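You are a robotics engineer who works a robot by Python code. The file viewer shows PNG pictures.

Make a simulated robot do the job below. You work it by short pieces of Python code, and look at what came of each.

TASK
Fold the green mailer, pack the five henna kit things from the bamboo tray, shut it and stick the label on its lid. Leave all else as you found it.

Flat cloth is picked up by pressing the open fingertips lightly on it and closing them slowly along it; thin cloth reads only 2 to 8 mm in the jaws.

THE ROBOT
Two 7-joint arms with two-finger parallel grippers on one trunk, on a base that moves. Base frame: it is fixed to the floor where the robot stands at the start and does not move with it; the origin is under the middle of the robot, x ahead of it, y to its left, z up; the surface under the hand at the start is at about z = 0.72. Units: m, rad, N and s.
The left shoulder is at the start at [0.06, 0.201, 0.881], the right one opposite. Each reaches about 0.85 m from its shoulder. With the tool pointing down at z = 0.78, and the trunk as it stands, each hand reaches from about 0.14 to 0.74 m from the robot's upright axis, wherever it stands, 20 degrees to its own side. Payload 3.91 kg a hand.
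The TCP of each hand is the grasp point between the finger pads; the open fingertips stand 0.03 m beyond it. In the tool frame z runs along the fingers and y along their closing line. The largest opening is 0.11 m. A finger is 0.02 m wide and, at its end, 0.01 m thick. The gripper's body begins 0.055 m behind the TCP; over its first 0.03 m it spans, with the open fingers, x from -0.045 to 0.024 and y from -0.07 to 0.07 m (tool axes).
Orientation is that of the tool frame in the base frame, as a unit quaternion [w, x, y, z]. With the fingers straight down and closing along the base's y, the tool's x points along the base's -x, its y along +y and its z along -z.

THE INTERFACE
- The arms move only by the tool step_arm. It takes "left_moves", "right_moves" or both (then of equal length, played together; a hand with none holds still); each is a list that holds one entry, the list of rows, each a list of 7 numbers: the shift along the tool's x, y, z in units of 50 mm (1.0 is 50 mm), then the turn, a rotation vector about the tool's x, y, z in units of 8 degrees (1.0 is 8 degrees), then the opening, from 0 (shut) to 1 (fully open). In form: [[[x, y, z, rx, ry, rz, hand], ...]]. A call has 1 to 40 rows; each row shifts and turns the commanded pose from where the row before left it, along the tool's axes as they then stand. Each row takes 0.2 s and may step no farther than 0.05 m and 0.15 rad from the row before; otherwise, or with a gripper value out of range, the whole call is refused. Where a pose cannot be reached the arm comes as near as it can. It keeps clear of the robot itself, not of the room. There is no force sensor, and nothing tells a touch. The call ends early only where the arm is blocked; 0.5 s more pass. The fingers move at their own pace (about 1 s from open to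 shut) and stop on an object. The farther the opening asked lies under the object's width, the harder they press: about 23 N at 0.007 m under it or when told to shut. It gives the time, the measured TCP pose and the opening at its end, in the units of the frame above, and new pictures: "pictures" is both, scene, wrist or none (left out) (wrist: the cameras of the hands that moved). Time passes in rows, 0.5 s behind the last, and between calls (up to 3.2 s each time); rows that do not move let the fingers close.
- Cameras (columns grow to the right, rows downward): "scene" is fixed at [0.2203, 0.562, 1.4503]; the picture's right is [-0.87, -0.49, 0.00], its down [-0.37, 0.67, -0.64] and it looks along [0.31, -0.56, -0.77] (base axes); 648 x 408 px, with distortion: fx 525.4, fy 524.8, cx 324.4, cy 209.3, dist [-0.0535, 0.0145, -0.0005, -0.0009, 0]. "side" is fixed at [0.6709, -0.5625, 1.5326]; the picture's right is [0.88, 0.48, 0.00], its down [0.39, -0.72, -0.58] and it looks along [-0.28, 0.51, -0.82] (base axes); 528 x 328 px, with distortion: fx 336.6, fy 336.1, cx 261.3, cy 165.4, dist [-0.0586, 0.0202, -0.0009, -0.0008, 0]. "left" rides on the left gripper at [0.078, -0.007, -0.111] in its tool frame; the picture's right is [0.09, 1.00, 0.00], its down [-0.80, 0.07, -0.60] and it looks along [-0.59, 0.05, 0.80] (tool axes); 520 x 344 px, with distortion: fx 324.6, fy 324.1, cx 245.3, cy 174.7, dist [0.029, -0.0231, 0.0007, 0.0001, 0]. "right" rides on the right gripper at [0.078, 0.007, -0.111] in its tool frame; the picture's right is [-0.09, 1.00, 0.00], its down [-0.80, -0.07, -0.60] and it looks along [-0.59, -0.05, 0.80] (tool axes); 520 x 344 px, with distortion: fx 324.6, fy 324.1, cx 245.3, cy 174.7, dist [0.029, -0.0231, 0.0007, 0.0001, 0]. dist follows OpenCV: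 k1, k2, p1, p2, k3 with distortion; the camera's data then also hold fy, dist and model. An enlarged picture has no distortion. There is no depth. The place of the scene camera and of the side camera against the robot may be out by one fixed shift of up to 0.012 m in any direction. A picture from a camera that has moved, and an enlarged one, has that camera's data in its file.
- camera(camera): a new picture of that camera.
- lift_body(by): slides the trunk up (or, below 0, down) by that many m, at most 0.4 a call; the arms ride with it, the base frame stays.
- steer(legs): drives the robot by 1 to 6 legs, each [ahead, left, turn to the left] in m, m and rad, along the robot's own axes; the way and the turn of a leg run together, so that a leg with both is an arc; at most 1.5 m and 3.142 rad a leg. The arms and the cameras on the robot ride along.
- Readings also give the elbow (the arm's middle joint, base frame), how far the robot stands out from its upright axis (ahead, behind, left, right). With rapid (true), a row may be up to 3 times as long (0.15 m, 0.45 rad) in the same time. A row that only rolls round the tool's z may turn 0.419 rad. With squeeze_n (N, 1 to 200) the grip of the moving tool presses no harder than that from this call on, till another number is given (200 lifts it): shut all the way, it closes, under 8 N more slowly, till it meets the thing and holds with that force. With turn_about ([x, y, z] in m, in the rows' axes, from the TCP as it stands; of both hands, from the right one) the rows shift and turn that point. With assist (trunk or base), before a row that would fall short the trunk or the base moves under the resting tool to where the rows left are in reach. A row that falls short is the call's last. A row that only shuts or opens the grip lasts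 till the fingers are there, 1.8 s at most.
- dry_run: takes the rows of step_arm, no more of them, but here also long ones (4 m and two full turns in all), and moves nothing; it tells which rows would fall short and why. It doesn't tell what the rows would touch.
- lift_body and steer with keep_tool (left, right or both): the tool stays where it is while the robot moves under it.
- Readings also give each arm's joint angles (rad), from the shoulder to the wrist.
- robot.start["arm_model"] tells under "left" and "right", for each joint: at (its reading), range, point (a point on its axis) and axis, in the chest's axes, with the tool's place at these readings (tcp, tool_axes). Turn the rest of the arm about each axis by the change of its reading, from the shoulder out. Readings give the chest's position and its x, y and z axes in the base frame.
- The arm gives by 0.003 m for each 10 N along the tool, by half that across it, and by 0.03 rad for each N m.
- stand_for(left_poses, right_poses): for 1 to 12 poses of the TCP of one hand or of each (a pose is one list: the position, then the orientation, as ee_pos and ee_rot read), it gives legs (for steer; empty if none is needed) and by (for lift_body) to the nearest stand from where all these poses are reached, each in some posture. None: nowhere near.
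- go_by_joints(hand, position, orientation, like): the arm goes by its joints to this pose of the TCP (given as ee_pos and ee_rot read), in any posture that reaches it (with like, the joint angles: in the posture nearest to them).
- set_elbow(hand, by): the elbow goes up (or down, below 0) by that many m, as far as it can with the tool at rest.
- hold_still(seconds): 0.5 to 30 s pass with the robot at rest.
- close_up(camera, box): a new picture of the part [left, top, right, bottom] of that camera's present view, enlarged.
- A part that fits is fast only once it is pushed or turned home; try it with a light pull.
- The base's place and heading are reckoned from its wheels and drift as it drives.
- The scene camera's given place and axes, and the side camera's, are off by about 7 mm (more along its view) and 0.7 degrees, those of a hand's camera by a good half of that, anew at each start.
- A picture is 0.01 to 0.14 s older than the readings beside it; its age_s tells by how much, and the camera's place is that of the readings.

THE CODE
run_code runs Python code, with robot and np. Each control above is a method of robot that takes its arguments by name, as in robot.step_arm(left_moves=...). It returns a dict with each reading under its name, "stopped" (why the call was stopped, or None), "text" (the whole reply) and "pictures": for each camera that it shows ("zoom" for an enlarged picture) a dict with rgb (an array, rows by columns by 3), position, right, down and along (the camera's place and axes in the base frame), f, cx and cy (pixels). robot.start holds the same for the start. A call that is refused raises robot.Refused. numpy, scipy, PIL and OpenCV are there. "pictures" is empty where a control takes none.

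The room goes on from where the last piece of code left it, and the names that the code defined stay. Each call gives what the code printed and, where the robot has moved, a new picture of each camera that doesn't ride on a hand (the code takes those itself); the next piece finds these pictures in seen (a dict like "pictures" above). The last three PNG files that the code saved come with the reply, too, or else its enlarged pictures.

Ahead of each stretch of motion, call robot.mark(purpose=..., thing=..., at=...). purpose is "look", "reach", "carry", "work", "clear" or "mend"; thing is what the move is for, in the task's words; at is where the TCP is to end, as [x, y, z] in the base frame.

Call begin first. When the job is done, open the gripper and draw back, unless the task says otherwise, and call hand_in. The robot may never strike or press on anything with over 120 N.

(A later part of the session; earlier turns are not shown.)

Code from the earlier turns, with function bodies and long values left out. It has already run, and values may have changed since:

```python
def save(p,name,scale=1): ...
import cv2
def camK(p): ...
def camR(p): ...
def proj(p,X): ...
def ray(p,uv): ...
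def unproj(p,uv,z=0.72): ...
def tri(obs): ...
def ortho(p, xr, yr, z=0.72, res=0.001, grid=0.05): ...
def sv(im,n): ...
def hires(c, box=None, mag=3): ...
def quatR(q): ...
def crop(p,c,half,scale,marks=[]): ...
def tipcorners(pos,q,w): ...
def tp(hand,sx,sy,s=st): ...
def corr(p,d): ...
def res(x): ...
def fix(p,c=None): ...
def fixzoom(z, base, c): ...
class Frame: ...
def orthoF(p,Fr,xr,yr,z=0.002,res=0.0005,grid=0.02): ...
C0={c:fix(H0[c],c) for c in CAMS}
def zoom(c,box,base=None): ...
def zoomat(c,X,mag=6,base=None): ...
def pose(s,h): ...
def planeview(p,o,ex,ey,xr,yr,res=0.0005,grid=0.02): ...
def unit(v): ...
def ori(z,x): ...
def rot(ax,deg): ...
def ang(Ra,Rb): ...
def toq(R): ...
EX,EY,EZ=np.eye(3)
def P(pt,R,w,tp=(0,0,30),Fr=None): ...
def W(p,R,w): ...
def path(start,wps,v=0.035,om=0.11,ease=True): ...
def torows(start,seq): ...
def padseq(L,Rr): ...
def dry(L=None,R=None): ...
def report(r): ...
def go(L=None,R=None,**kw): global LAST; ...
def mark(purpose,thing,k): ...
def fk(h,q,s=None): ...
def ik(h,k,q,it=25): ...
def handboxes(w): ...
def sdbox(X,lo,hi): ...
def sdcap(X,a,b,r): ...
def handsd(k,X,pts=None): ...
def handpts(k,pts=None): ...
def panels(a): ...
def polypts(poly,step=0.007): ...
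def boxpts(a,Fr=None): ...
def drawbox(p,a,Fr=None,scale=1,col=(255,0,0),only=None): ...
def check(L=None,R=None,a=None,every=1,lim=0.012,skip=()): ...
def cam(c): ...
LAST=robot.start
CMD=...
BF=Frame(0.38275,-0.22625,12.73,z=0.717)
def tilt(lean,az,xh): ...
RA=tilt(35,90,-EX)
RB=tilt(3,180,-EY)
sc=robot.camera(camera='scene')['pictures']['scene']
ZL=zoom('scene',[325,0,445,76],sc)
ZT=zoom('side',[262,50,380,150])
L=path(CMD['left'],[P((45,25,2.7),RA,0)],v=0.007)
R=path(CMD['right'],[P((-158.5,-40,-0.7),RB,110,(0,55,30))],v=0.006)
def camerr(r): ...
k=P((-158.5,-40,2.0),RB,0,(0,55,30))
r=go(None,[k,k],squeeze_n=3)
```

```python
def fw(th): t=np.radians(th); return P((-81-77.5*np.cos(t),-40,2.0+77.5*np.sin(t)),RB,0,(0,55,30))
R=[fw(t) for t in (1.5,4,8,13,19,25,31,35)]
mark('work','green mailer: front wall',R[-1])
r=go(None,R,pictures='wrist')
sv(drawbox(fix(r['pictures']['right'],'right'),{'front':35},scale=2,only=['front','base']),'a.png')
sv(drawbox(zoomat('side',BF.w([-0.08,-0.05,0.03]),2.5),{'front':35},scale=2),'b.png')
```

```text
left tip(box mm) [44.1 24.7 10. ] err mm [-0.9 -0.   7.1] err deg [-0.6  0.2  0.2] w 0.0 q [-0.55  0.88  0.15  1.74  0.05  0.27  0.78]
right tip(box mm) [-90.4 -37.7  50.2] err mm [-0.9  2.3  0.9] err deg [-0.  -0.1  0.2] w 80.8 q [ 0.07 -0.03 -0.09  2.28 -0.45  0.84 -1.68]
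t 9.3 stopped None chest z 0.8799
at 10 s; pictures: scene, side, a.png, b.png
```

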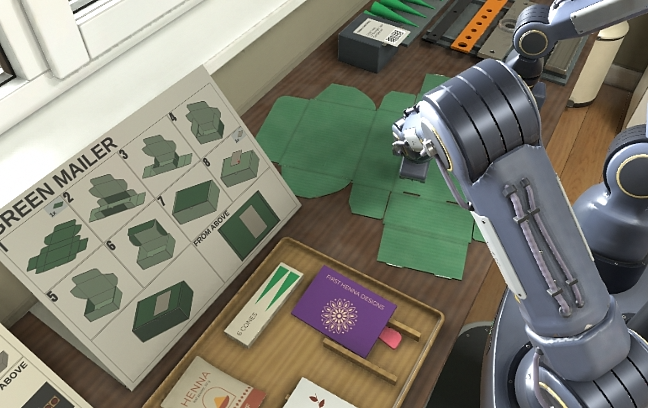

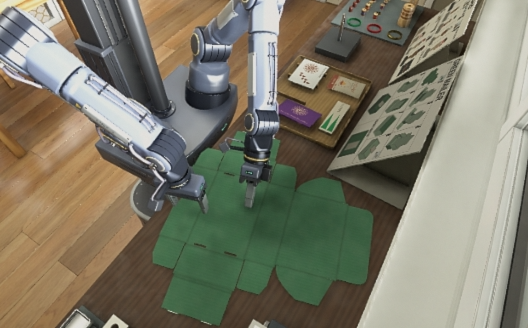

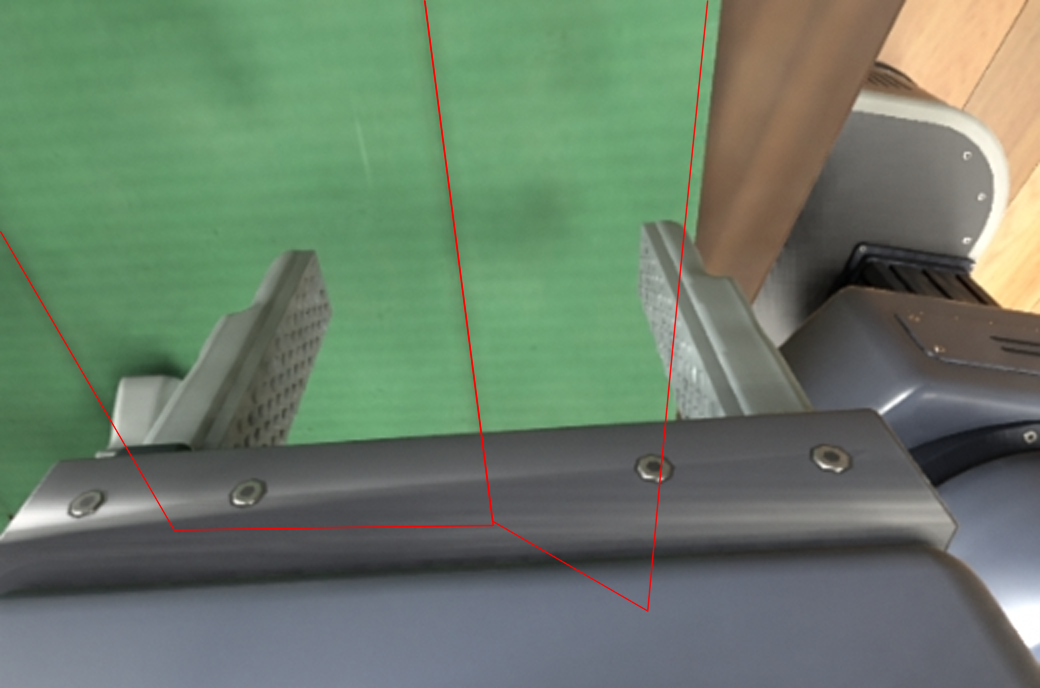

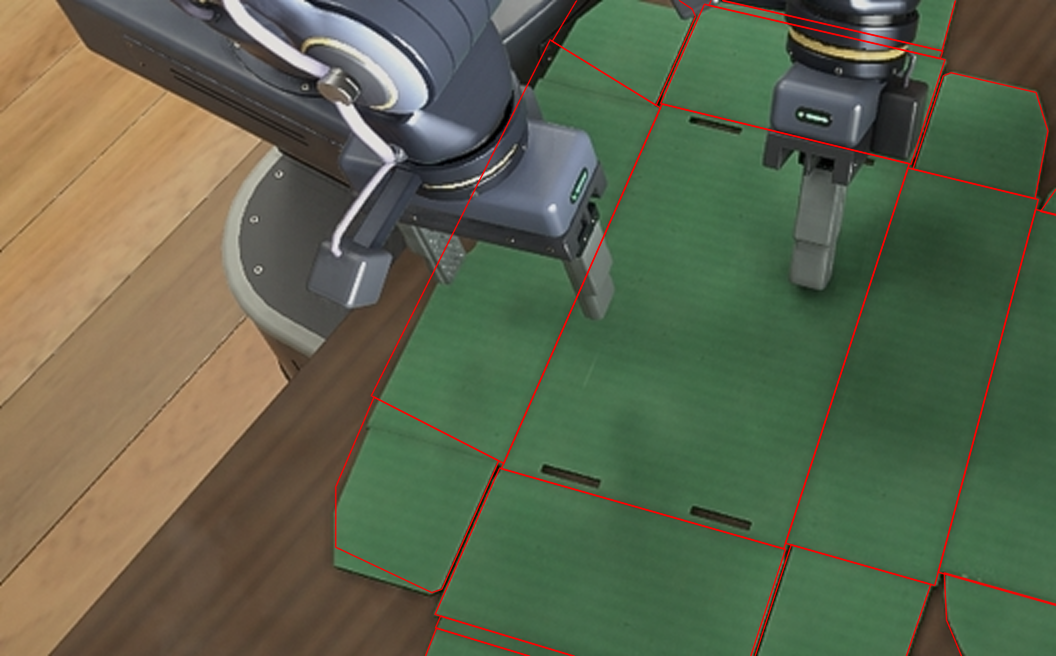

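```python
def multi(p,alist,scale=2,only=None,Fr=None):
    cols=[(255,0,0),(255,255,0),(0,255,255),(255,0,255),(255,255,255)]; q=dict(p)
    im=None
    for a,c in zip(alist,cols):
        o=drawbox(p,a,Fr,scale,c,only); b=drawbox(p,a,Fr,scale,c,['none'])
        if im is None: im=o
        else: m=(o!=b).any(2); im[m]=o[m]
    return im
z=zoomat('side',BF.w([-0.12,-0.15,0.01]),6); save(z,'a.png',2)
sv(multi(z,[{'front':0},{'front':10},{'front':20}],2,['front','feR','outR']),'b.png')
z2=zoomat('right',BF.w([-0.15,-0.06,0.01]),2); sv(multi(z2,[{'front':0},{'front':10},{'front':20}],2,['front','feR','outR']),'c.png')
print(robot.camera(camera='right').keys())
```

```text
dict_keys(['stopped', 'text', 'taken', 'pictures'])
at 14 s; pictures: a.png, b.png, c.png
```

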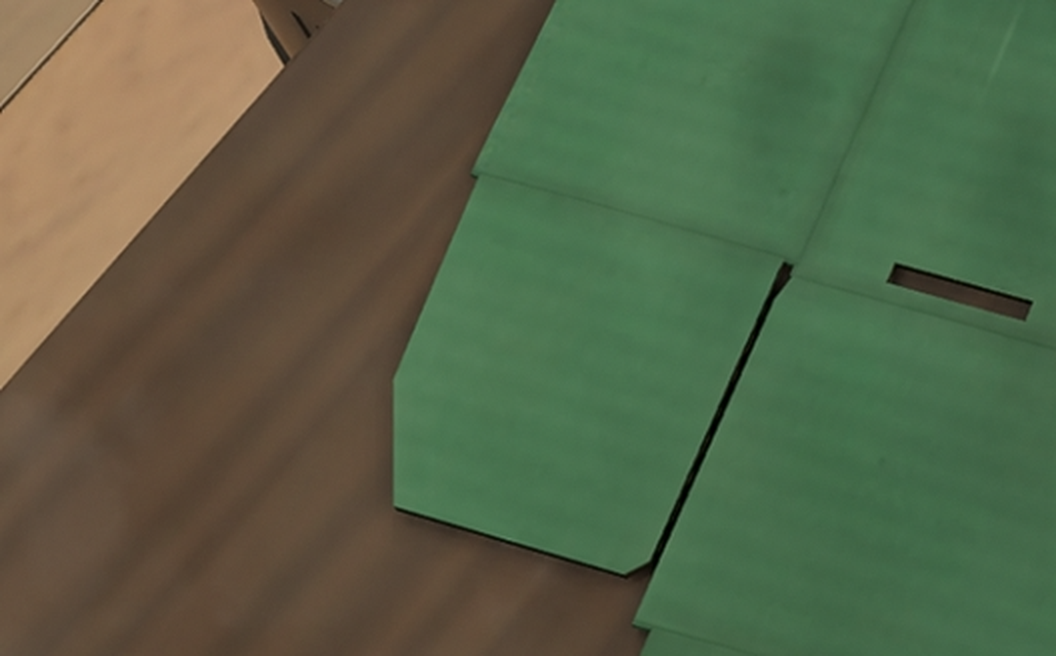

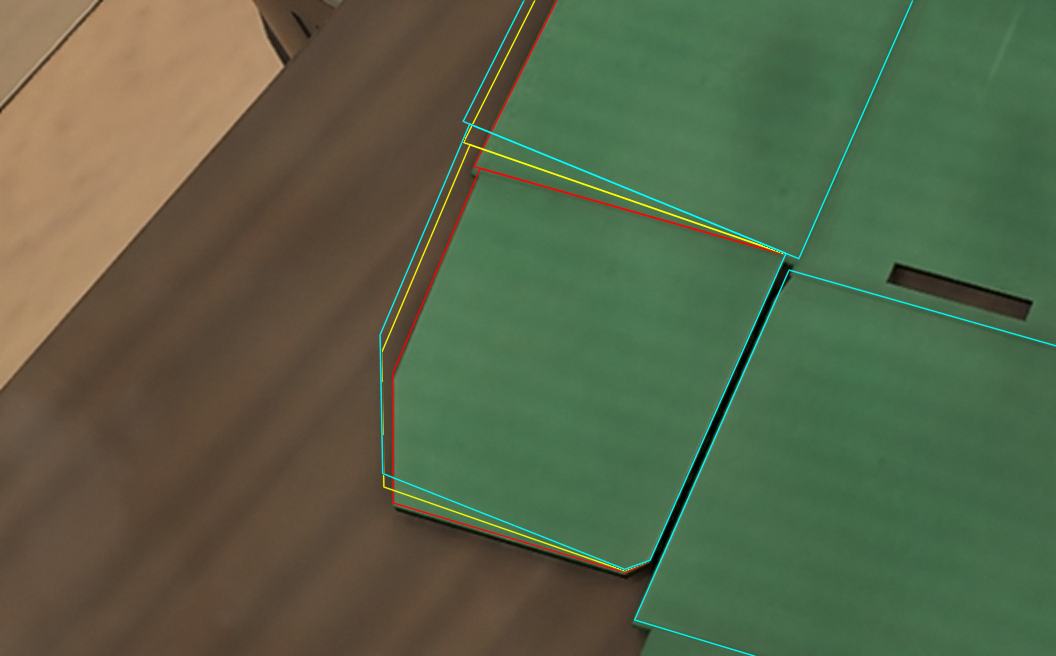

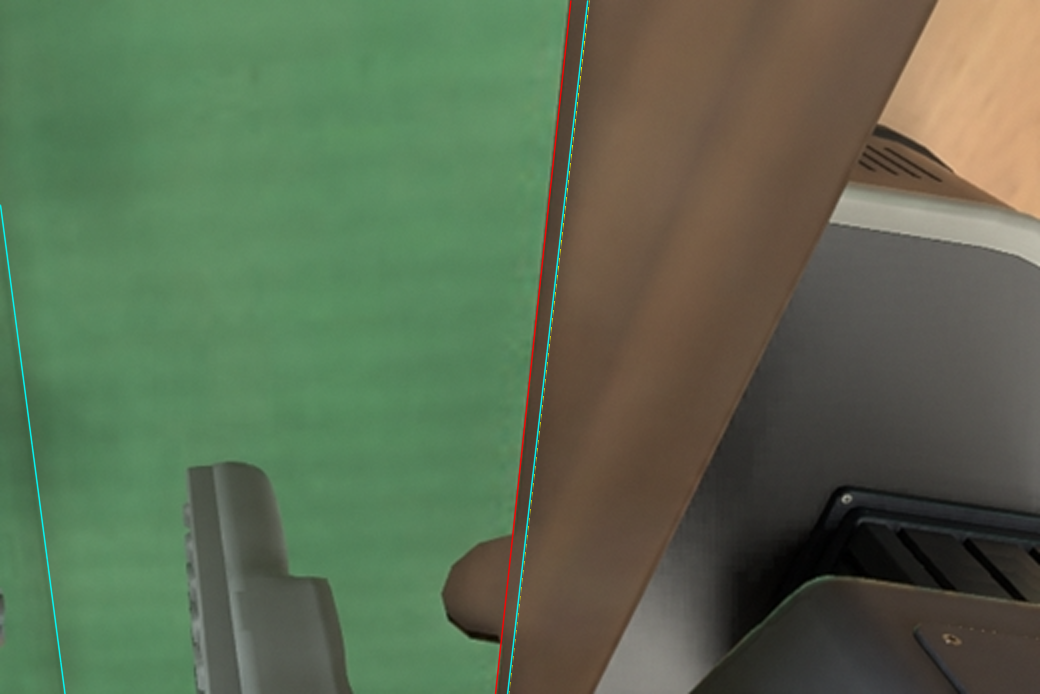

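```python
k0=P((-159,-24,1.0),RB,110,(0,55,30))
R=path(CMD['right'],[P((-157,-30,30),RB,110,(0,55,30)),P((-159,-24,12),RB,110,(0,55,30),)+(0.009,),k0+(0.005,)],v=0.01)
R=[(p,Rm,0.11) for p,Rm,w in R]
check(None,R,{},every=2,lim=0.03)
mark('mend','green mailer: front wall',k0)
r=go(None,R,squeeze_n=200)
if r['right_width']>0.106:
    k=(k0[0],k0[1],0.); r=go(None,[k],squeeze_n=7); camerr(r)
save(robot.close_up(camera='right',box=[280,70,400,150])['pictures']['zoom'],'c.png',2)
```

```text
rows 7 joint margin {'left': [np.float64(0.93), 4, 6], 'right': [np.float64(0.26), 4, 5]} end q {'left': [-0.56, 0.9, 0.14, 1.72, 0.05, 0.27, 0.78], 'right': [0.09, 0.06, -0.12, 2.39, -0.54, 0.64, -1.58]}
  near: left/f+/base -3.2@0, left/table -3.0@0, right/table 0.5@6, left/f-/base 1.2@0, right/f+/front 4.5@6, right/f-/base 5.5@6, left/F+/base 7.4@0, left/F-/base 15.9@0, right/F+/front 18.3@6, left/f+/back 22.0@0, left/f-/back 22.0@0, left/F+/back 22.8@0, right/F-/base 23.5@6, left/F-/back 27.0@0, right/f-/front 28.3@6
left tip(box mm) [44.1 24.7 10. ] err mm [-0.9 -0.   7.1] err deg [-0.6  0.2  0.2] w 0.0 q [-0.55  0.88  0.15  1.74  0.05  0.27  0.78]
right tip(box mm) [-105.3  -22.7    6.6] err mm [-1.1  1.2  2.8] err deg [0.1 0.3 0. ] w 109.4 q [ 0.09  0.05 -0.11  2.4  -0.54  0.65 -1.57]
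t 15.5 stopped None chest z 0.88
left tip(box mm) [46.7 25.5 10.7] err mm [1.4 0.7 7.8] err deg [-0.4 -0.3  0.4] w 0.0 q [-0.55  0.88  0.14  1.74  0.05  0.27  0.78]
right tip(box mm) [-108.9  -22.6    4.4] err mm [-4.4  1.3  0.6] err deg [0.2 0.8 0.2] w 72.7 q [ 0.09  0.05 -0.11  2.4  -0.55  0.65 -1.57]
t 21.8 stopped None chest z 0.8799
left cam-based err [-0.4  1.4  6.6] fk [1.8 3.1 6.9]
right cam-based err [-2.3  1.4  1.4] fk [-5.6  2.6  0.7]
at 22 s; pictures: scene, side, c.png
```

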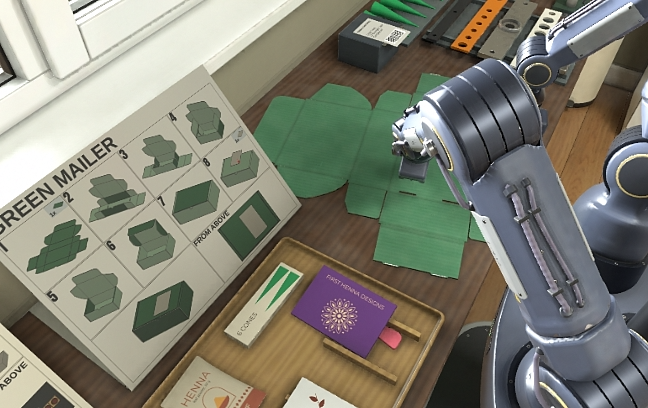

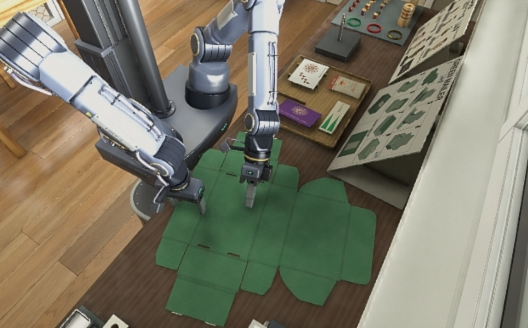

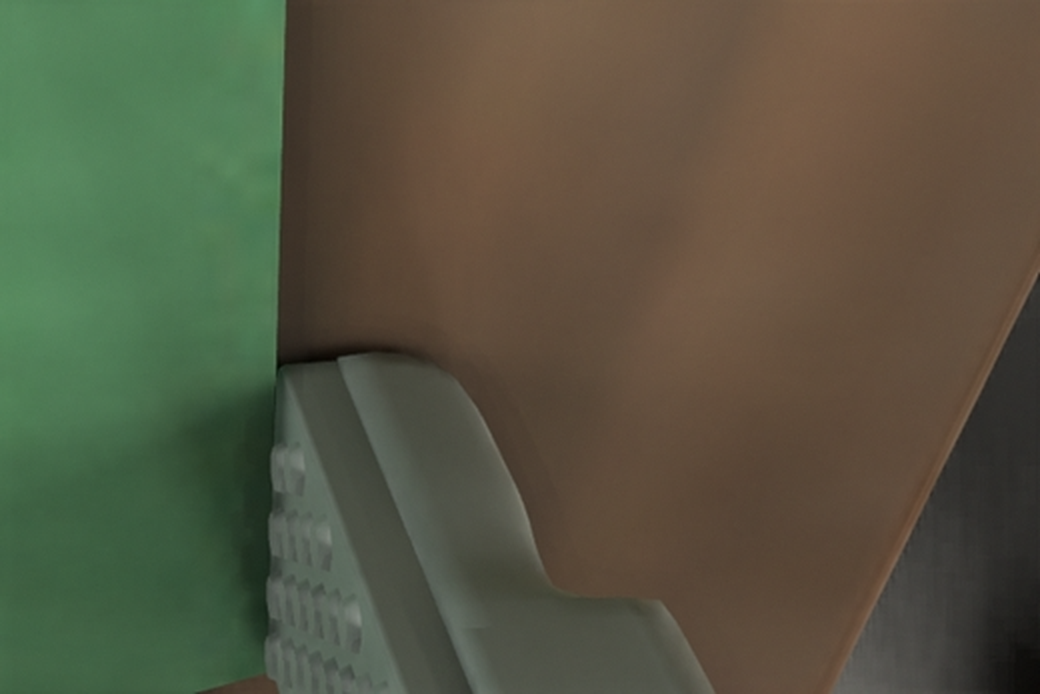

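```python
w0=robot.hold_still(seconds=0.5)['right_width']; print(w0)
def fw(th): t=np.radians(th); return P((-81.5-77.5*np.cos(t),-24,1.5+77.5*np.sin(t)),RB,0,(0,55,30))
mark('work','green mailer: front wall',fw(52))
r=go(None,[fw(t) for t in (2,6,11,16)],pictures='wrist')
save(r['pictures']['right'],'a.png',2)
if r['right_width']>w0-0.011:
    r=go(None,[fw(t) for t in (22,30,38,46,52)],pictures='wrist')
    save(r['pictures']['right'],'b.png',2)
save(zoomat('side',BF.w([-0.08,-0.05,0.03]),2.5),'c.png',2)
```

```text
0.0651
left tip(box mm) [46.9 25.6 10.5] err mm [1.8 0.8 7.6] err deg [-0.5 -0.2  0.3] w 0.0 q [-0.55  0.88  0.14  1.74  0.05  0.26  0.78]
right tip(box mm) [-102.8  -21.8   26.1] err mm [-1.7  2.2  0.4] err deg [-0.1  0.2  0. ] w 54.6 q [ 0.07 -0.01 -0.09  2.37 -0.5   0.74 -1.59]
t 25.8 stopped None chest z 0.8799
left tip(box mm) [46.9 25.5 10.5] err mm [1.8 0.7 7.6] err deg [-0.5 -0.2  0.3] w 0.0 q [-0.55  0.88  0.14  1.74  0.05  0.27  0.78]
right tip(box mm) [-76.5 -21.8  65.6] err mm [-2.2  2.1  0.2] err deg [ 0.1 -0.   0. ] w 16.0 q [ 0.02 -0.03 -0.04  2.24 -0.43  0.9  -1.6 ]
t 28.2 stopped None chest z 0.8799
at 29 s; pictures: scene, side, a.png, b.png, c.png
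```

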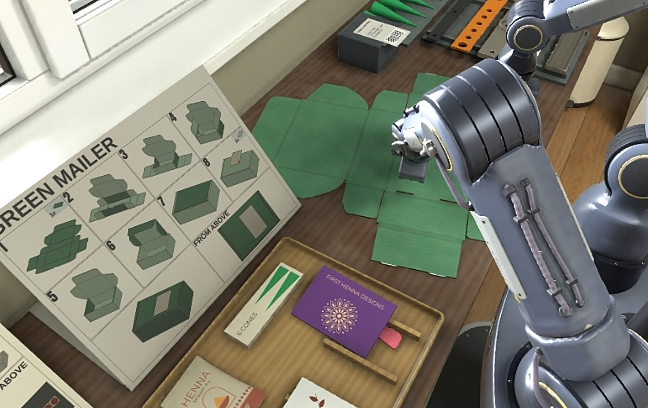

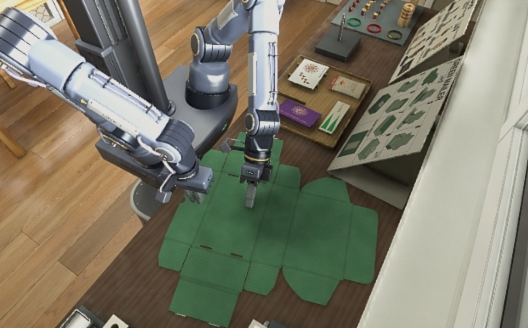

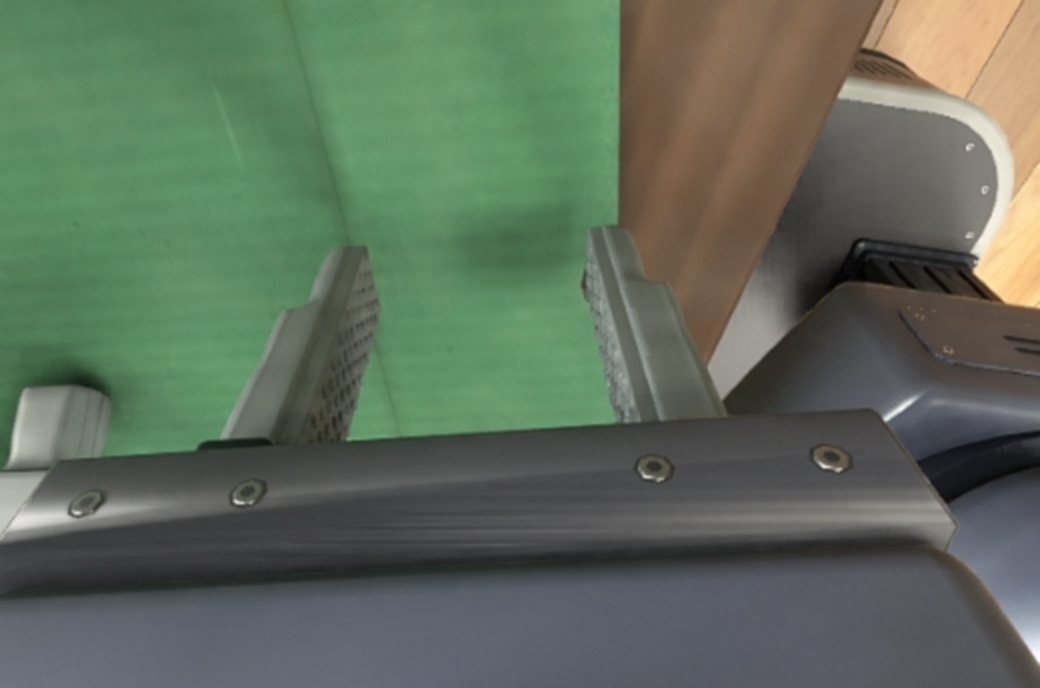

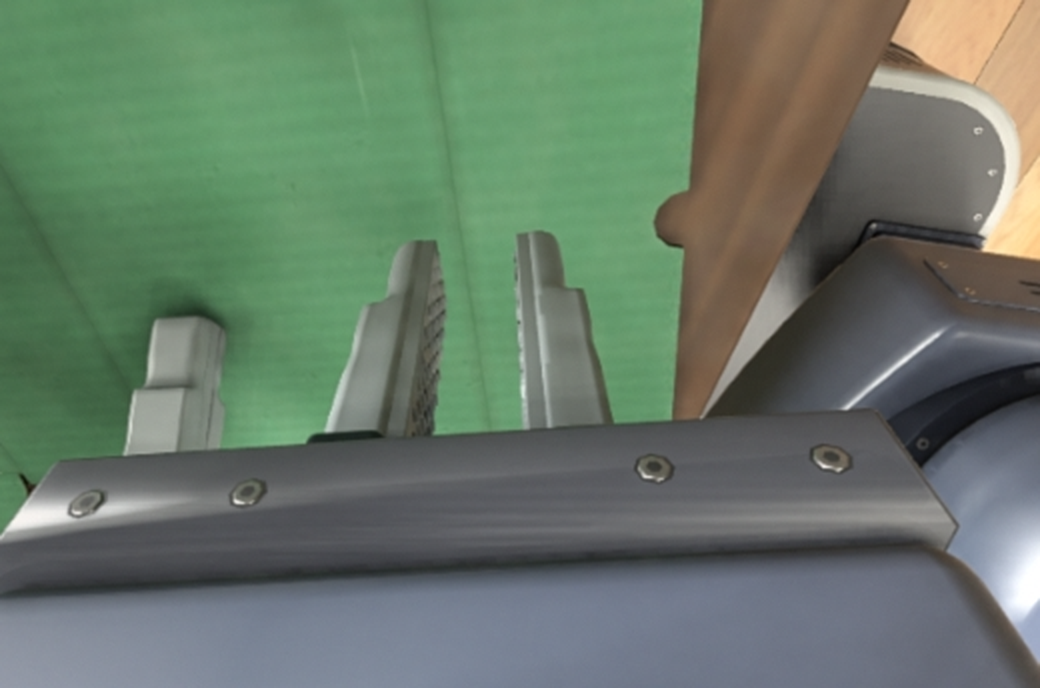

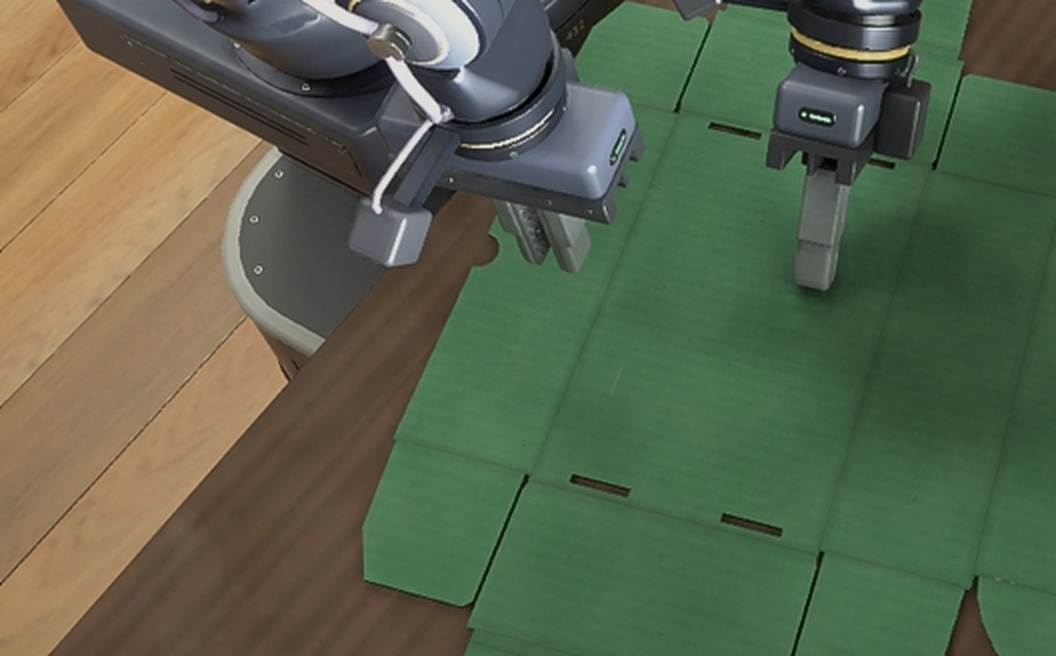

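```python
H1={c:fix(hires(c,b,3),c) for c,b in[('side',[130,110,400,328]),('scene',[240,50,540,300])]}
sv(orthoF(H1['side'],BF,[-0.22,0.4],[-0.32,0.32],z=0.0027),'a.png')
pr_=cam('right'); save(pr_,'b.png',2)
# table edge and trunk shelf from the first pictures
print('edge',unproj(C0['side'],[(165,984),(430,680)],0.717),unproj(C0['side'],[(700,385),(850,210)],0.717),unproj(C0['scene'],[(1505,745),(1320,1120)],0.717))
print('shelf light',tri([(C0['side'],(676,380)),(C0['scene'],(1478,990))]))
```

```text
edge [[ 0.1958 -0.658   0.717 ]
 [ 0.206  -0.3734  0.717 ]] [[0.2326 0.0364 0.717 ]
 [0.2439 0.3749 0.717 ]] [[ 0.2135 -0.0666  0.717 ]
 [ 0.2274  0.1982  0.717 ]]
shelf light (array([0.1787, 0.064 , 0.67  ]), [array([-0.7, -0.2]), array([-1.8, -0. ])])
at 29 s; pictures: a.png, b.png
```

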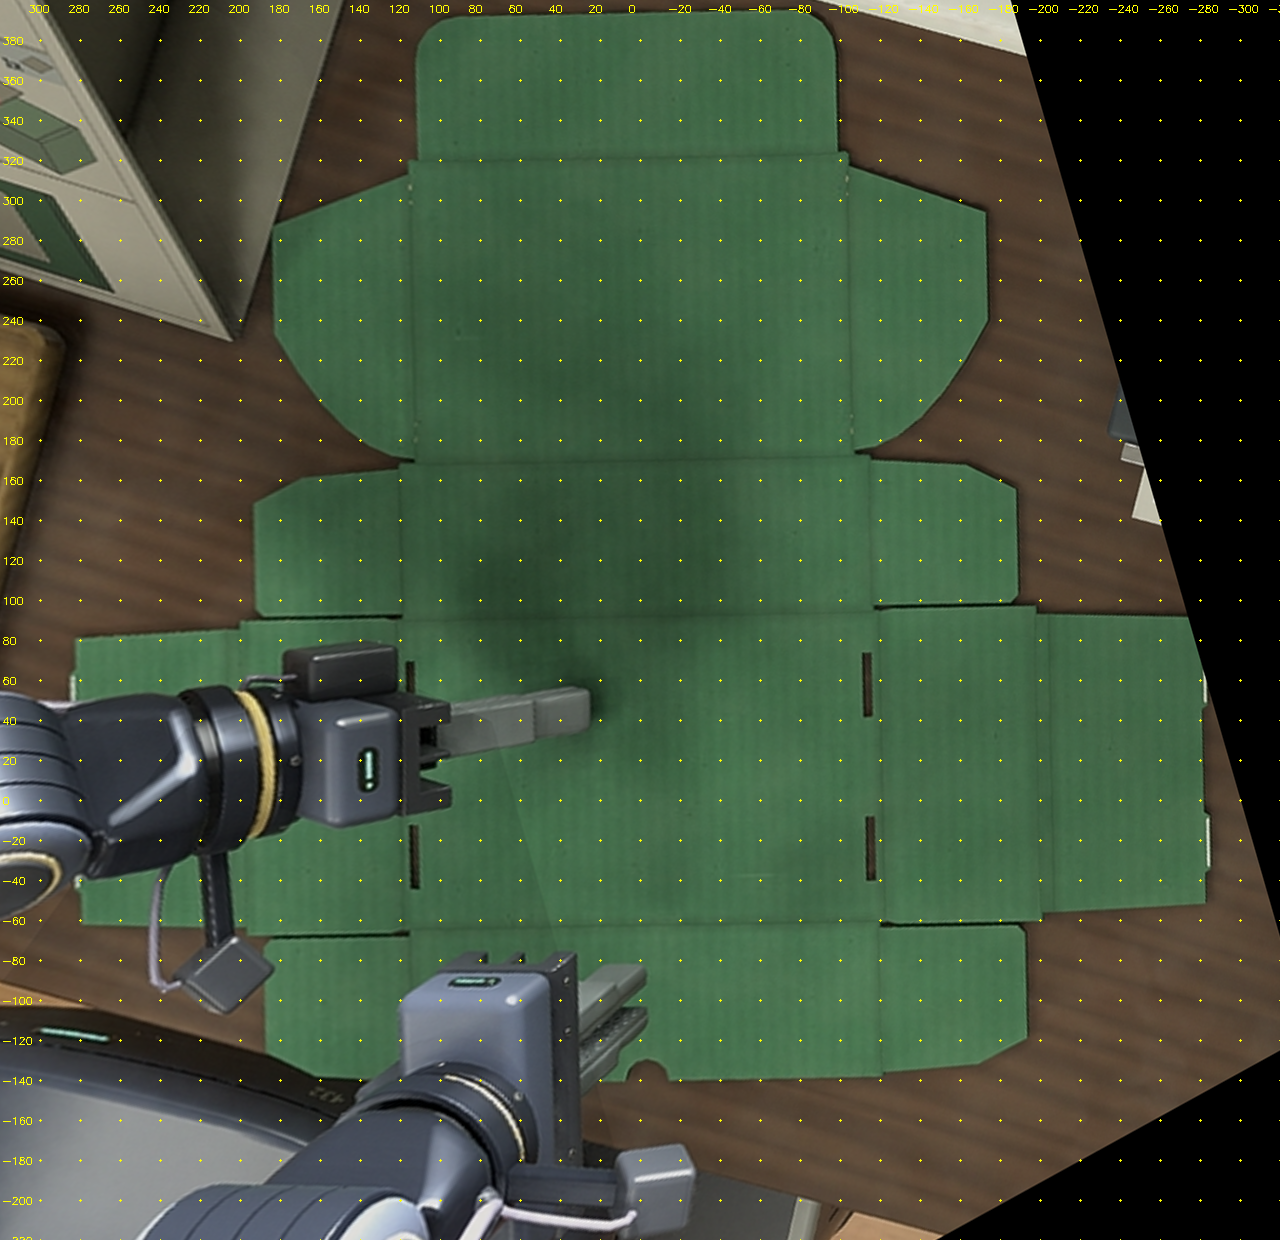

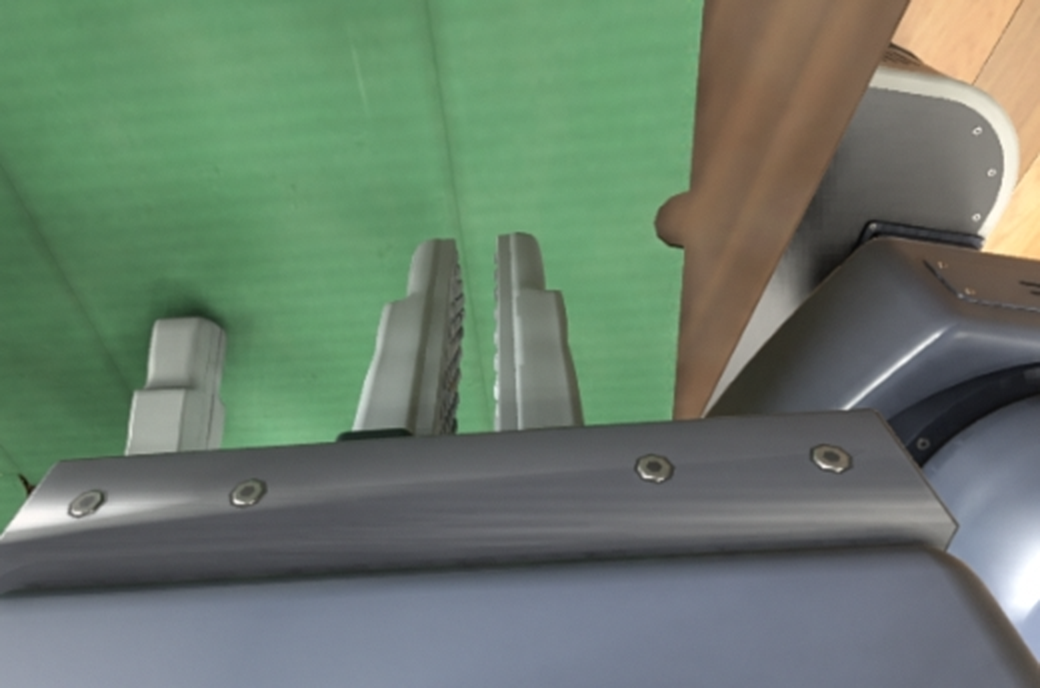

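```python
o=BF.w([0.0147,0,0]); BF=Frame(o[0],o[1],12.73+1.05,z=0.718); print(BF)
TZ=31.5
def P(pt,R,w,tp=None,Fr=None):
    Fr=Fr or BF; Rw=Fr.R@R; tp=(0,0,TZ) if tp is None else tp
    return (Fr.w(np.array(pt,float)/1000)-Rw@np.array(tp,float)/1000,Rw,w/1000)
B2=Frame(0.342,-0.22,-1,z=0.718)
def about(k,pt,ax,deg,Fr=None):
    Fr=Fr or BF; c=Fr.w(np.array(pt,float)/1000); Q=rot(Fr.R@np.array(ax,float),deg); return (c+Q@(k[0]-c),Q@k[1],k[2])
kb=P((130,140,1.5),ori(-EY,EX),0,Fr=B2)
tests={'right':[P((-150,-50,-14),tilt(25,180,-EY),70,(0,35,TZ),B2),P((-77,-50,27),tilt(0,180,-EY),0,Fr=B2),about(P((-77,-50,27),tilt(0,180,-EY),0,Fr=B2),(-77,0,0),EY,35,B2),P((-77,-50,170),tilt(20,0,-EY),0,Fr=B2)],
 'left':[P((30,25,3),RA,0,Fr=B2),(kb[0]+[0,0,0.08],kb[1],0),about(kb,(77,0,0),-EY,60,B2),about(kb,(77,0,0),-EY,90,B2),about(kb,(77,0,0),-EY,125,B2),P((0,270,5),tilt(45,90,-EX),0,Fr=B2)]}
keep=LAST
for dz in(0,-0.07,-0.14):
    LAST=dict(keep); LAST['chest position']=list(np.array(keep['chest position'])+[0,0,dz]); print('dz',dz)
    for h in tests:
        q=keep[h+'_joint angles']; prev=CMD[h]
        for k in tests[h]:
            for kk in path(prev,[k]): q,e,pts=ik(h,kk,q)
            prev=k; print(' ',h,np.round(q,2),round(e*1000,1),'elbow',np.round(pts[3],2))
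LAST=keep
```

```text
Frame(0.3971,-0.2230,13.78)
dz 0
  right [ 0.23 -0.45 -0.29  2.65 -0.78  0.26 -1.45] 103.2 elbow [-0.08 -0.27  1.18]
  right [ 0.08 -0.05 -0.06  2.4  -0.49  0.8  -1.35] 0.0 elbow [ 0.04 -0.31  1.2 ]
  right [ 0.08  0.45 -0.06  1.95 -0.34  1.35 -1.41] 0.2 elbow [ 0.21 -0.32  1.16]
  right [-0.03 -0.03  0.01  1.92 -0.3   1.63 -1.4 ] 0.0 elbow [ 0.05 -0.32  1.2 ]
  left [-0.48  0.9   0.28  1.78 -0.    0.34  0.63] 0.0 elbow [0.29 0.16 1.12]
  left [0.17 1.01 0.28 1.7  1.26 1.06 2.11] 0.0 elbow [0.34 0.31 1.03]
  left [0.29 1.09 0.39 1.78 1.2  0.96 0.95] 0.0 elbow [0.35 0.34 1.  ]
  left [0.36 1.08 0.47 1.89 1.19 0.88 0.38] 0.1 elbow [0.34 0.36 0.99]
  left [ 0.47  1.13  0.56  1.98  1.15  0.77 -0.31] 0.1 elbow [0.33 0.38 0.97]
  left [ 0.34  0.52  0.36  2.22  0.54  0.52 -0.53] 0.1 elbow [0.22 0.36 1.14]
dz -0.07
  right [ 0.06 -0.74 -0.11  2.65 -0.48  0.75 -1.52] 11.9 elbow [-0.17 -0.27  1.05]
  right [ 0.07 -0.21  0.04  2.27 -0.38  1.1  -1.41] 0.0 elbow [-0.01 -0.31  1.12]
  right [ 0.09  0.31  0.02  1.89 -0.32  1.57 -1.4 ] 0.1 elbow [ 0.16 -0.32  1.11]
  right [-0.02 -0.07  0.11  1.74 -0.28  1.86 -1.4 ] 0.0 elbow [ 0.04 -0.32  1.13]
  left [-0.54  0.75  0.26  1.73  0.05  0.51  0.67] 0.0 elbow [0.26 0.18 1.08]
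  left [0.06 0.83 0.22 1.73 1.33 1.11 2.23] 0.0 elbow [0.31 0.29 1.02]
  left [0.15 0.88 0.3  1.83 1.31 1.05 1.05] 0.0 elbow [0.32 0.31 1.  ]
  left [0.2  0.84 0.36 1.94 1.33 1.   0.47] 0.1 elbow [0.31 0.33 1.  ]
  left [ 0.27  0.86  0.42  2.04  1.35  0.94 -0.24] 0.1 elbow [0.31 0.34 1.  ]
  left [ 0.15  0.29  0.23  2.18  0.57  0.74 -0.39] 0.1 elbow [0.16 0.33 1.11]
dz -0.14
  right [-0.   -0.83  0.02  2.48 -0.36  1.06 -1.5 ] 0.0 elbow [-0.19 -0.28  0.96]
  right [ 0.06 -0.3   0.11  2.1  -0.32  1.36 -1.43] 0.0 elbow [-0.04 -0.31  1.05]
  right [ 0.09  0.21  0.1   1.78 -0.29  1.79 -1.39] 0.1 elbow [ 0.13 -0.32  1.05]
  right [ 0.07 -0.06  0.26  1.52 -0.27  2.01 -1.39] 28.4 elbow [ 0.04 -0.32  1.06]
  left [-0.61  0.64  0.23  1.64  0.09  0.7   0.71] 0.0 elbow [0.23 0.19 1.03]
  left [-0.06  0.67  0.14  1.72  1.36  1.16  2.4 ] 0.1 elbow [0.27 0.28 0.99]
  left [0.02 0.7  0.2  1.84 1.38 1.11 1.2 ] 0.0 elbow [0.28 0.3  0.98]
  left [0.05 0.64 0.25 1.94 1.4  1.08 0.64] 0.1 elbow [0.26 0.3  0.99]
  left [ 0.09  0.62  0.29  2.05  1.43  1.05 -0.07] 0.1 elbow [0.26 0.31 0.99]
  left [ 0.01  0.13  0.14  2.09  0.52  0.94 -0.19] 0.1 elbow [0.1  0.32 1.05]
at 29 s; pictures: none, as the robot has not moved
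```

```python
s_=cam('side'); c_=cam('scene')
a=ortho(C0['side'],[-1.3,0.5],[-1.2,1.2],z=0.0,res=0.003,grid=0.2); b=ortho(C0['scene'],[-1.3,0.5],[-2,0.4],z=0.0,res=0.003,grid=0.2)
sv(np.hstack([a,b]),'a.png')
```

```text
at 29 s; pictures: a.png
```

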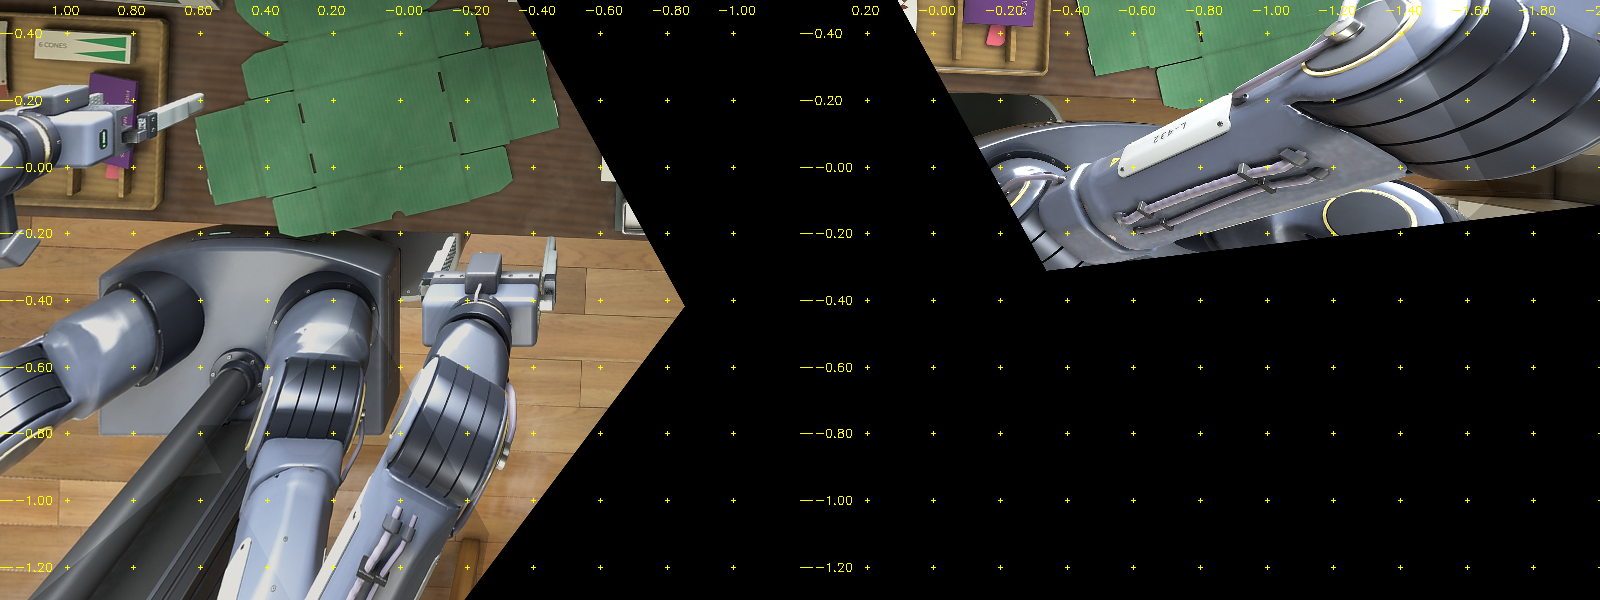

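```python
robot.mark(purpose='mend',thing='green mailer: front wall (room at the table edge)',at=[float(v) for v in CMD['right'][0]+[-0.12,-0.08,0]])
r=robot.steer(legs=[[-0.12,-0.08,0]],keep_tool='left'); LAST=r; print(r['text'])
print(np.array(r['left_ee_pos'])-CMD['left'][0],np.array(r['right_ee_pos'])-CMD['right'][0])
```

```text
time: 32.3
left_ee_pos: [0.419, -0.1719, 0.7514]
left_ee_rot: [0.037, -0.107, 0.946, -0.302]
left_width: 0.0
left_joint angles: [-0.239, 0.944, 0.227, 1.457, 0.017, 0.534, 0.536]
left_elbow: [0.2075, 0.1286, 1.0875]
right_ee_pos: [0.1942, -0.3441, 0.8127]
right_ee_rot: [-0.019, 0.781, -0.624, 0.014]
right_width: 0.0001
right_joint angles: [0.019, -0.023, -0.04, 2.234, -0.431, 0.906, -1.597]
right_elbow: [-0.0641, -0.399, 1.2015]
trunk travel left (down, up): [-0.325, 0.265]
robot x, y, heading: [-0.1194, -0.0795, 0.001]
stands out: [0.577, 0.287, 0.287, 0.383]
chest position: [-0.1178, -0.0797, 0.8813]
chest axes: [[1.0, 0.0024, -0.001], [-0.0024, 1.0, 0.0003], [0.001, -0.0003, 1.0]]
[0.0017 0.0033 0.0071] [-0.1198 -0.0777  0.0003]
at 32 s; pictures: scene, side
```

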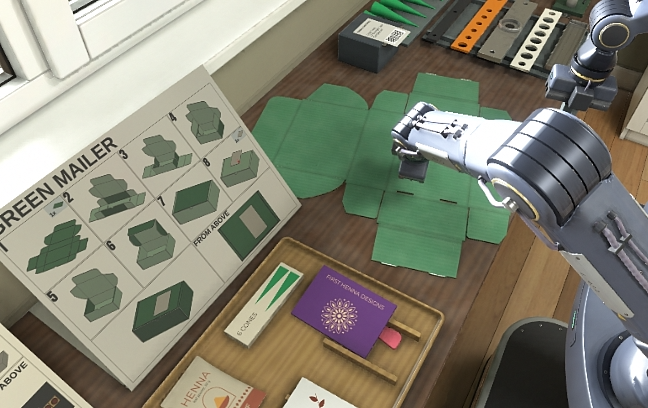

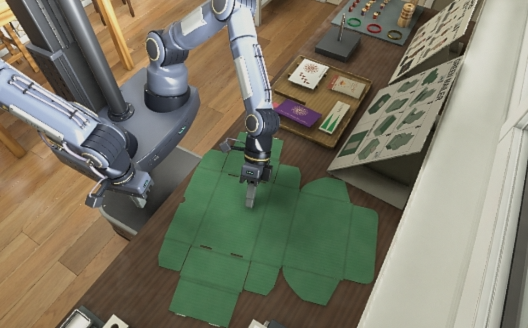

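```python
CMD['right']=(CMD['right'][0]+[-0.12,-0.08,0],CMD['right'][1],0.)
report(LAST)
def drawhand(im,p,k,scale,col=(255,0,0),parts=('f+','f-','body')):
    for n,(lo,hi) in handboxes(k[2]).items():
        if n not in parts: continue
        lo=np.array(lo,float); hi=np.array(hi,float)
        if n[0]=='f': hi[2]=31
        C=np.array([[(lo,hi)[i][0],(lo,hi)[j][1],(lo,hi)[l][2]] for i in(0,1) for j in(0,1) for l in(0,1)])/1000
        uv=(proj(p,C@k[1].T+k[0])+0.5)*scale-0.5
        for a in range(8):
            for b in(1,2,4):
                if not a&b: cv2.line(im,tuple((uv[a]*16).astype(int)),tuple((uv[a|b]*16).astype(int)),col,1,cv2.LINE_AA,4)
    return im
def meas(h,s=None): s=s or LAST; return pose(s,h)+(s[h+'_width'],)
def handview(c,h,mag=6,scale=1.3,k=None):
    k=k or meas(h); z=zoomat(c,k[0],mag); im=drawbox(z,{},scale=scale,only=['none']); return drawhand(im,z,k,scale)
sv(np.hstack([handview('side','left'),handview('side','right')]),'a.png')
sv(handview('scene','right',scale=2),'b.png')
sv(drawbox(cam('left'),{},scale=2.5),'c.png')
```

```text
left tip(box mm) [33.4 27.   9. ] err mm [2.4 2.8 7.1] err deg [-0.5 -0.3  0.3] w 0.0 q [-0.24  0.94  0.23  1.46  0.02  0.53  0.54]
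right tip(box mm) [-224.5  -69.2   64.7] err mm [0.7 2.2 0.3] err deg [0.1 0.3 0. ] w 0.1 q [ 0.02 -0.02 -0.04  2.23 -0.43  0.91 -1.6 ]
t 32.3 stopped None chest z 0.8813
at 32 s; pictures: a.png, b.png, c.png
```

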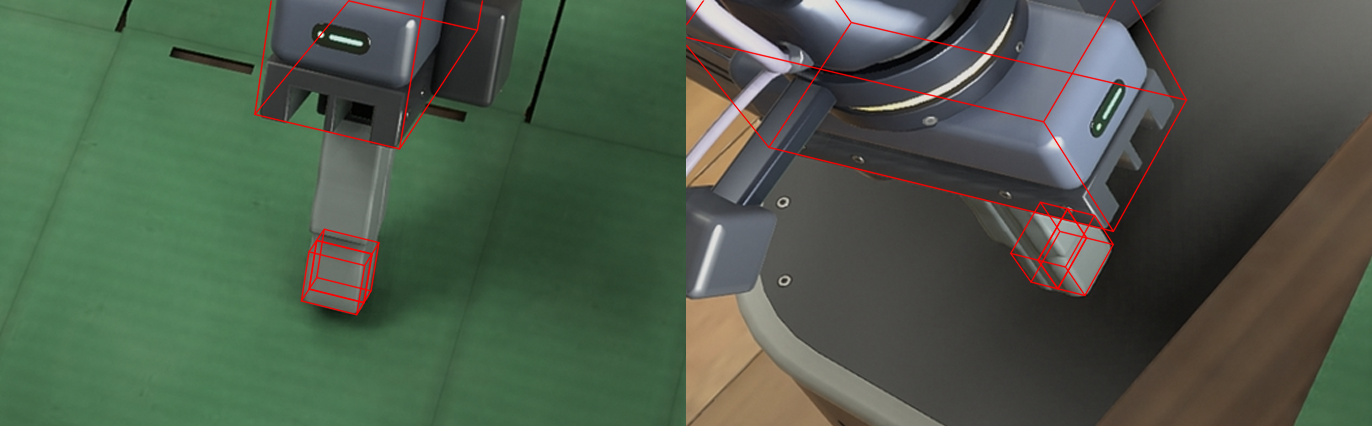

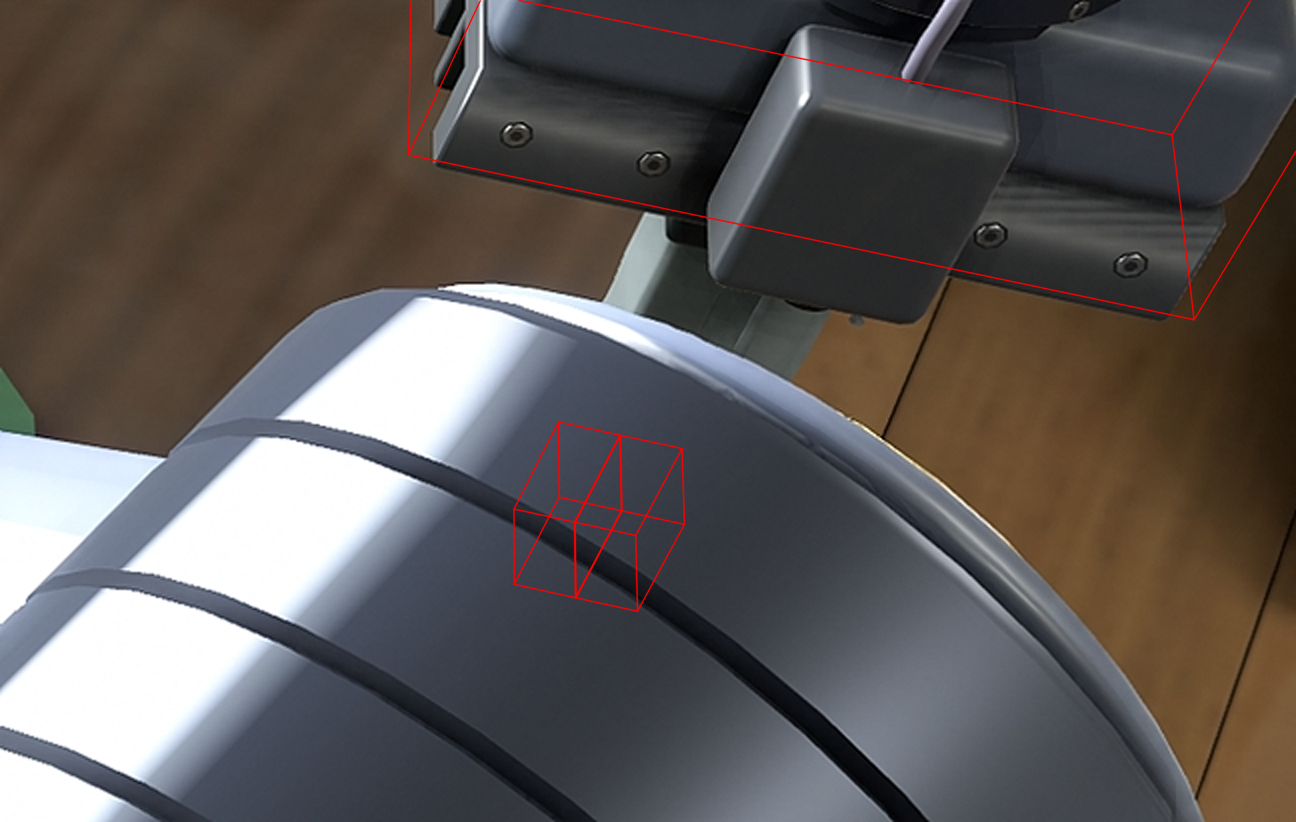

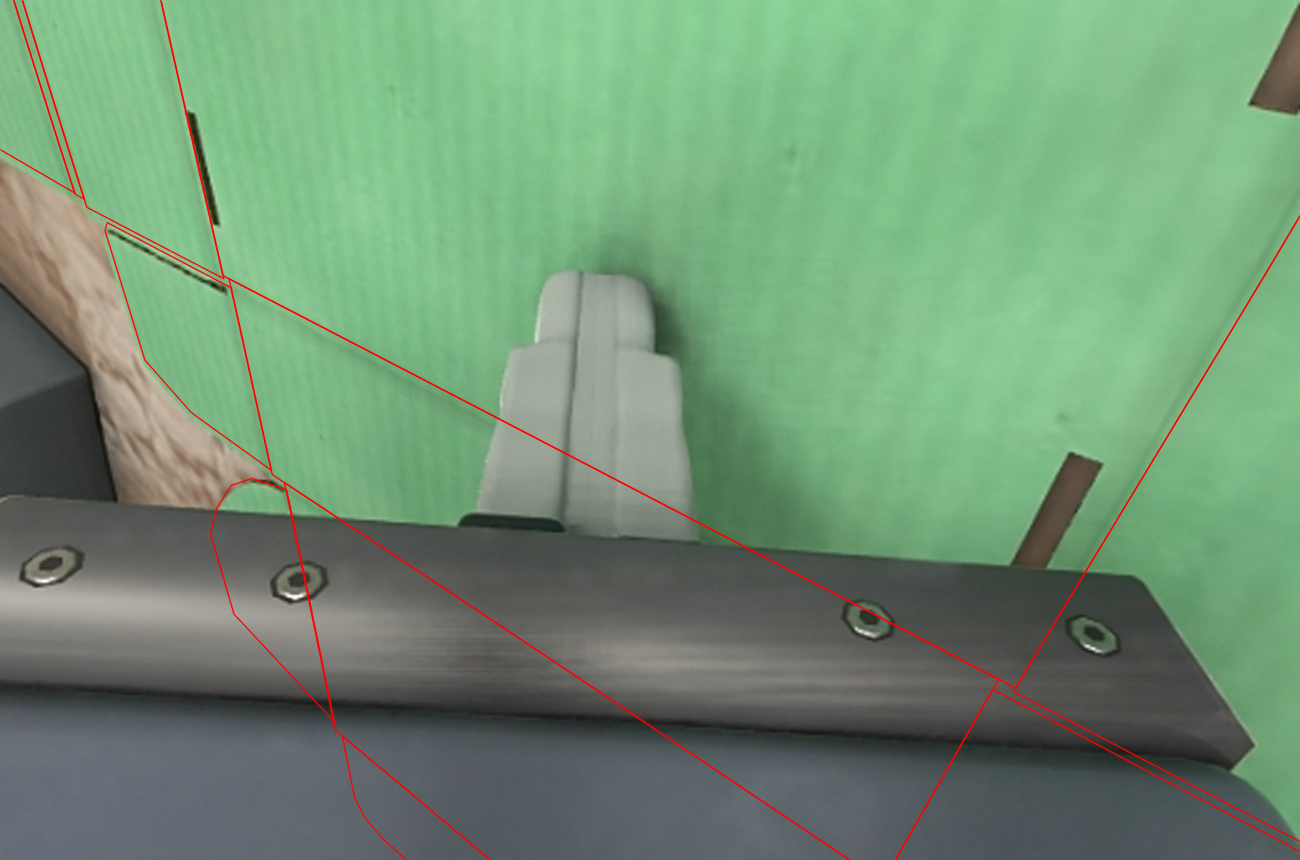

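```python
def nudge(h,d): CMD[h]=(CMD[h][0]+BF.R@np.array(d)/1000,CMD[h][1],CMD[h][2])
nudge('right',[-0.5,2,0.3]); nudge('left',[0,1.8,0])
kl=CMD['left']
L=path(kl,[(kl[0]+[-0.004,0,0.003],kl[1],0.,0.005),(kl[0]+[-0.077,0,0.003],kl[1],0.)],v=0.012)
Bp=Frame(BF.o[0]-0.074,BF.o[1],13.78,z=0.718)
RB=tilt(25,180,-EY)
R=path(CMD['right'],[P((-172,-50,22),RB,70,(0,35,TZ),Bp)],v=0.012,om=0.07)
check(L,R,None,every=2,lim=0.03); dry(L,R)
mark('mend','green mailer: slide the front wall over the table edge',L[-1])
r=go(L,R,squeeze_n=200,pictures='wrist')
z=zoom('side',[120,110,390,328]); sv(orthoF(z,Bp,[-0.22,0.4],[-0.32,0.32],z=0.002),'a.png')
sv(drawbox(cam('right'),{},Bp,scale=2.5),'b.png')
```

```text
rows 8 joint margin {'left': [np.float64(0.9), 4, 7], 'right': [np.float64(0.1), 4, 7]} end q {'left': [-0.29, 0.83, 0.22, 1.75, 0.03, 0.35, 0.6], 'right': [0.06, -0.13, -0.03, 2.56, -0.62, 0.31, -1.43]}
  near: left/table -1.1@0, right/table 19.1@6
dry 8 rows: every row is in reach
left tip(box mm) [-42.1  44.1  10.7] err mm [ 1.8 -0.3  5.8] err deg [-0.5 -0.3  0.3] w 0.0 q [-0.29  0.81  0.22  1.76  0.04  0.35  0.59]
right tip(box mm) [-211.8  -32.5   38.4] err mm [ 1.1 -0.2  0.3] err deg [ 0.1  0.1 -0. ] w 69.9 q [ 0.06 -0.13 -0.02  2.55 -0.61  0.33 -1.42]
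t 34.2 stopped None chest z 0.8813
at 34 s; pictures: scene, side, a.png, b.png
```

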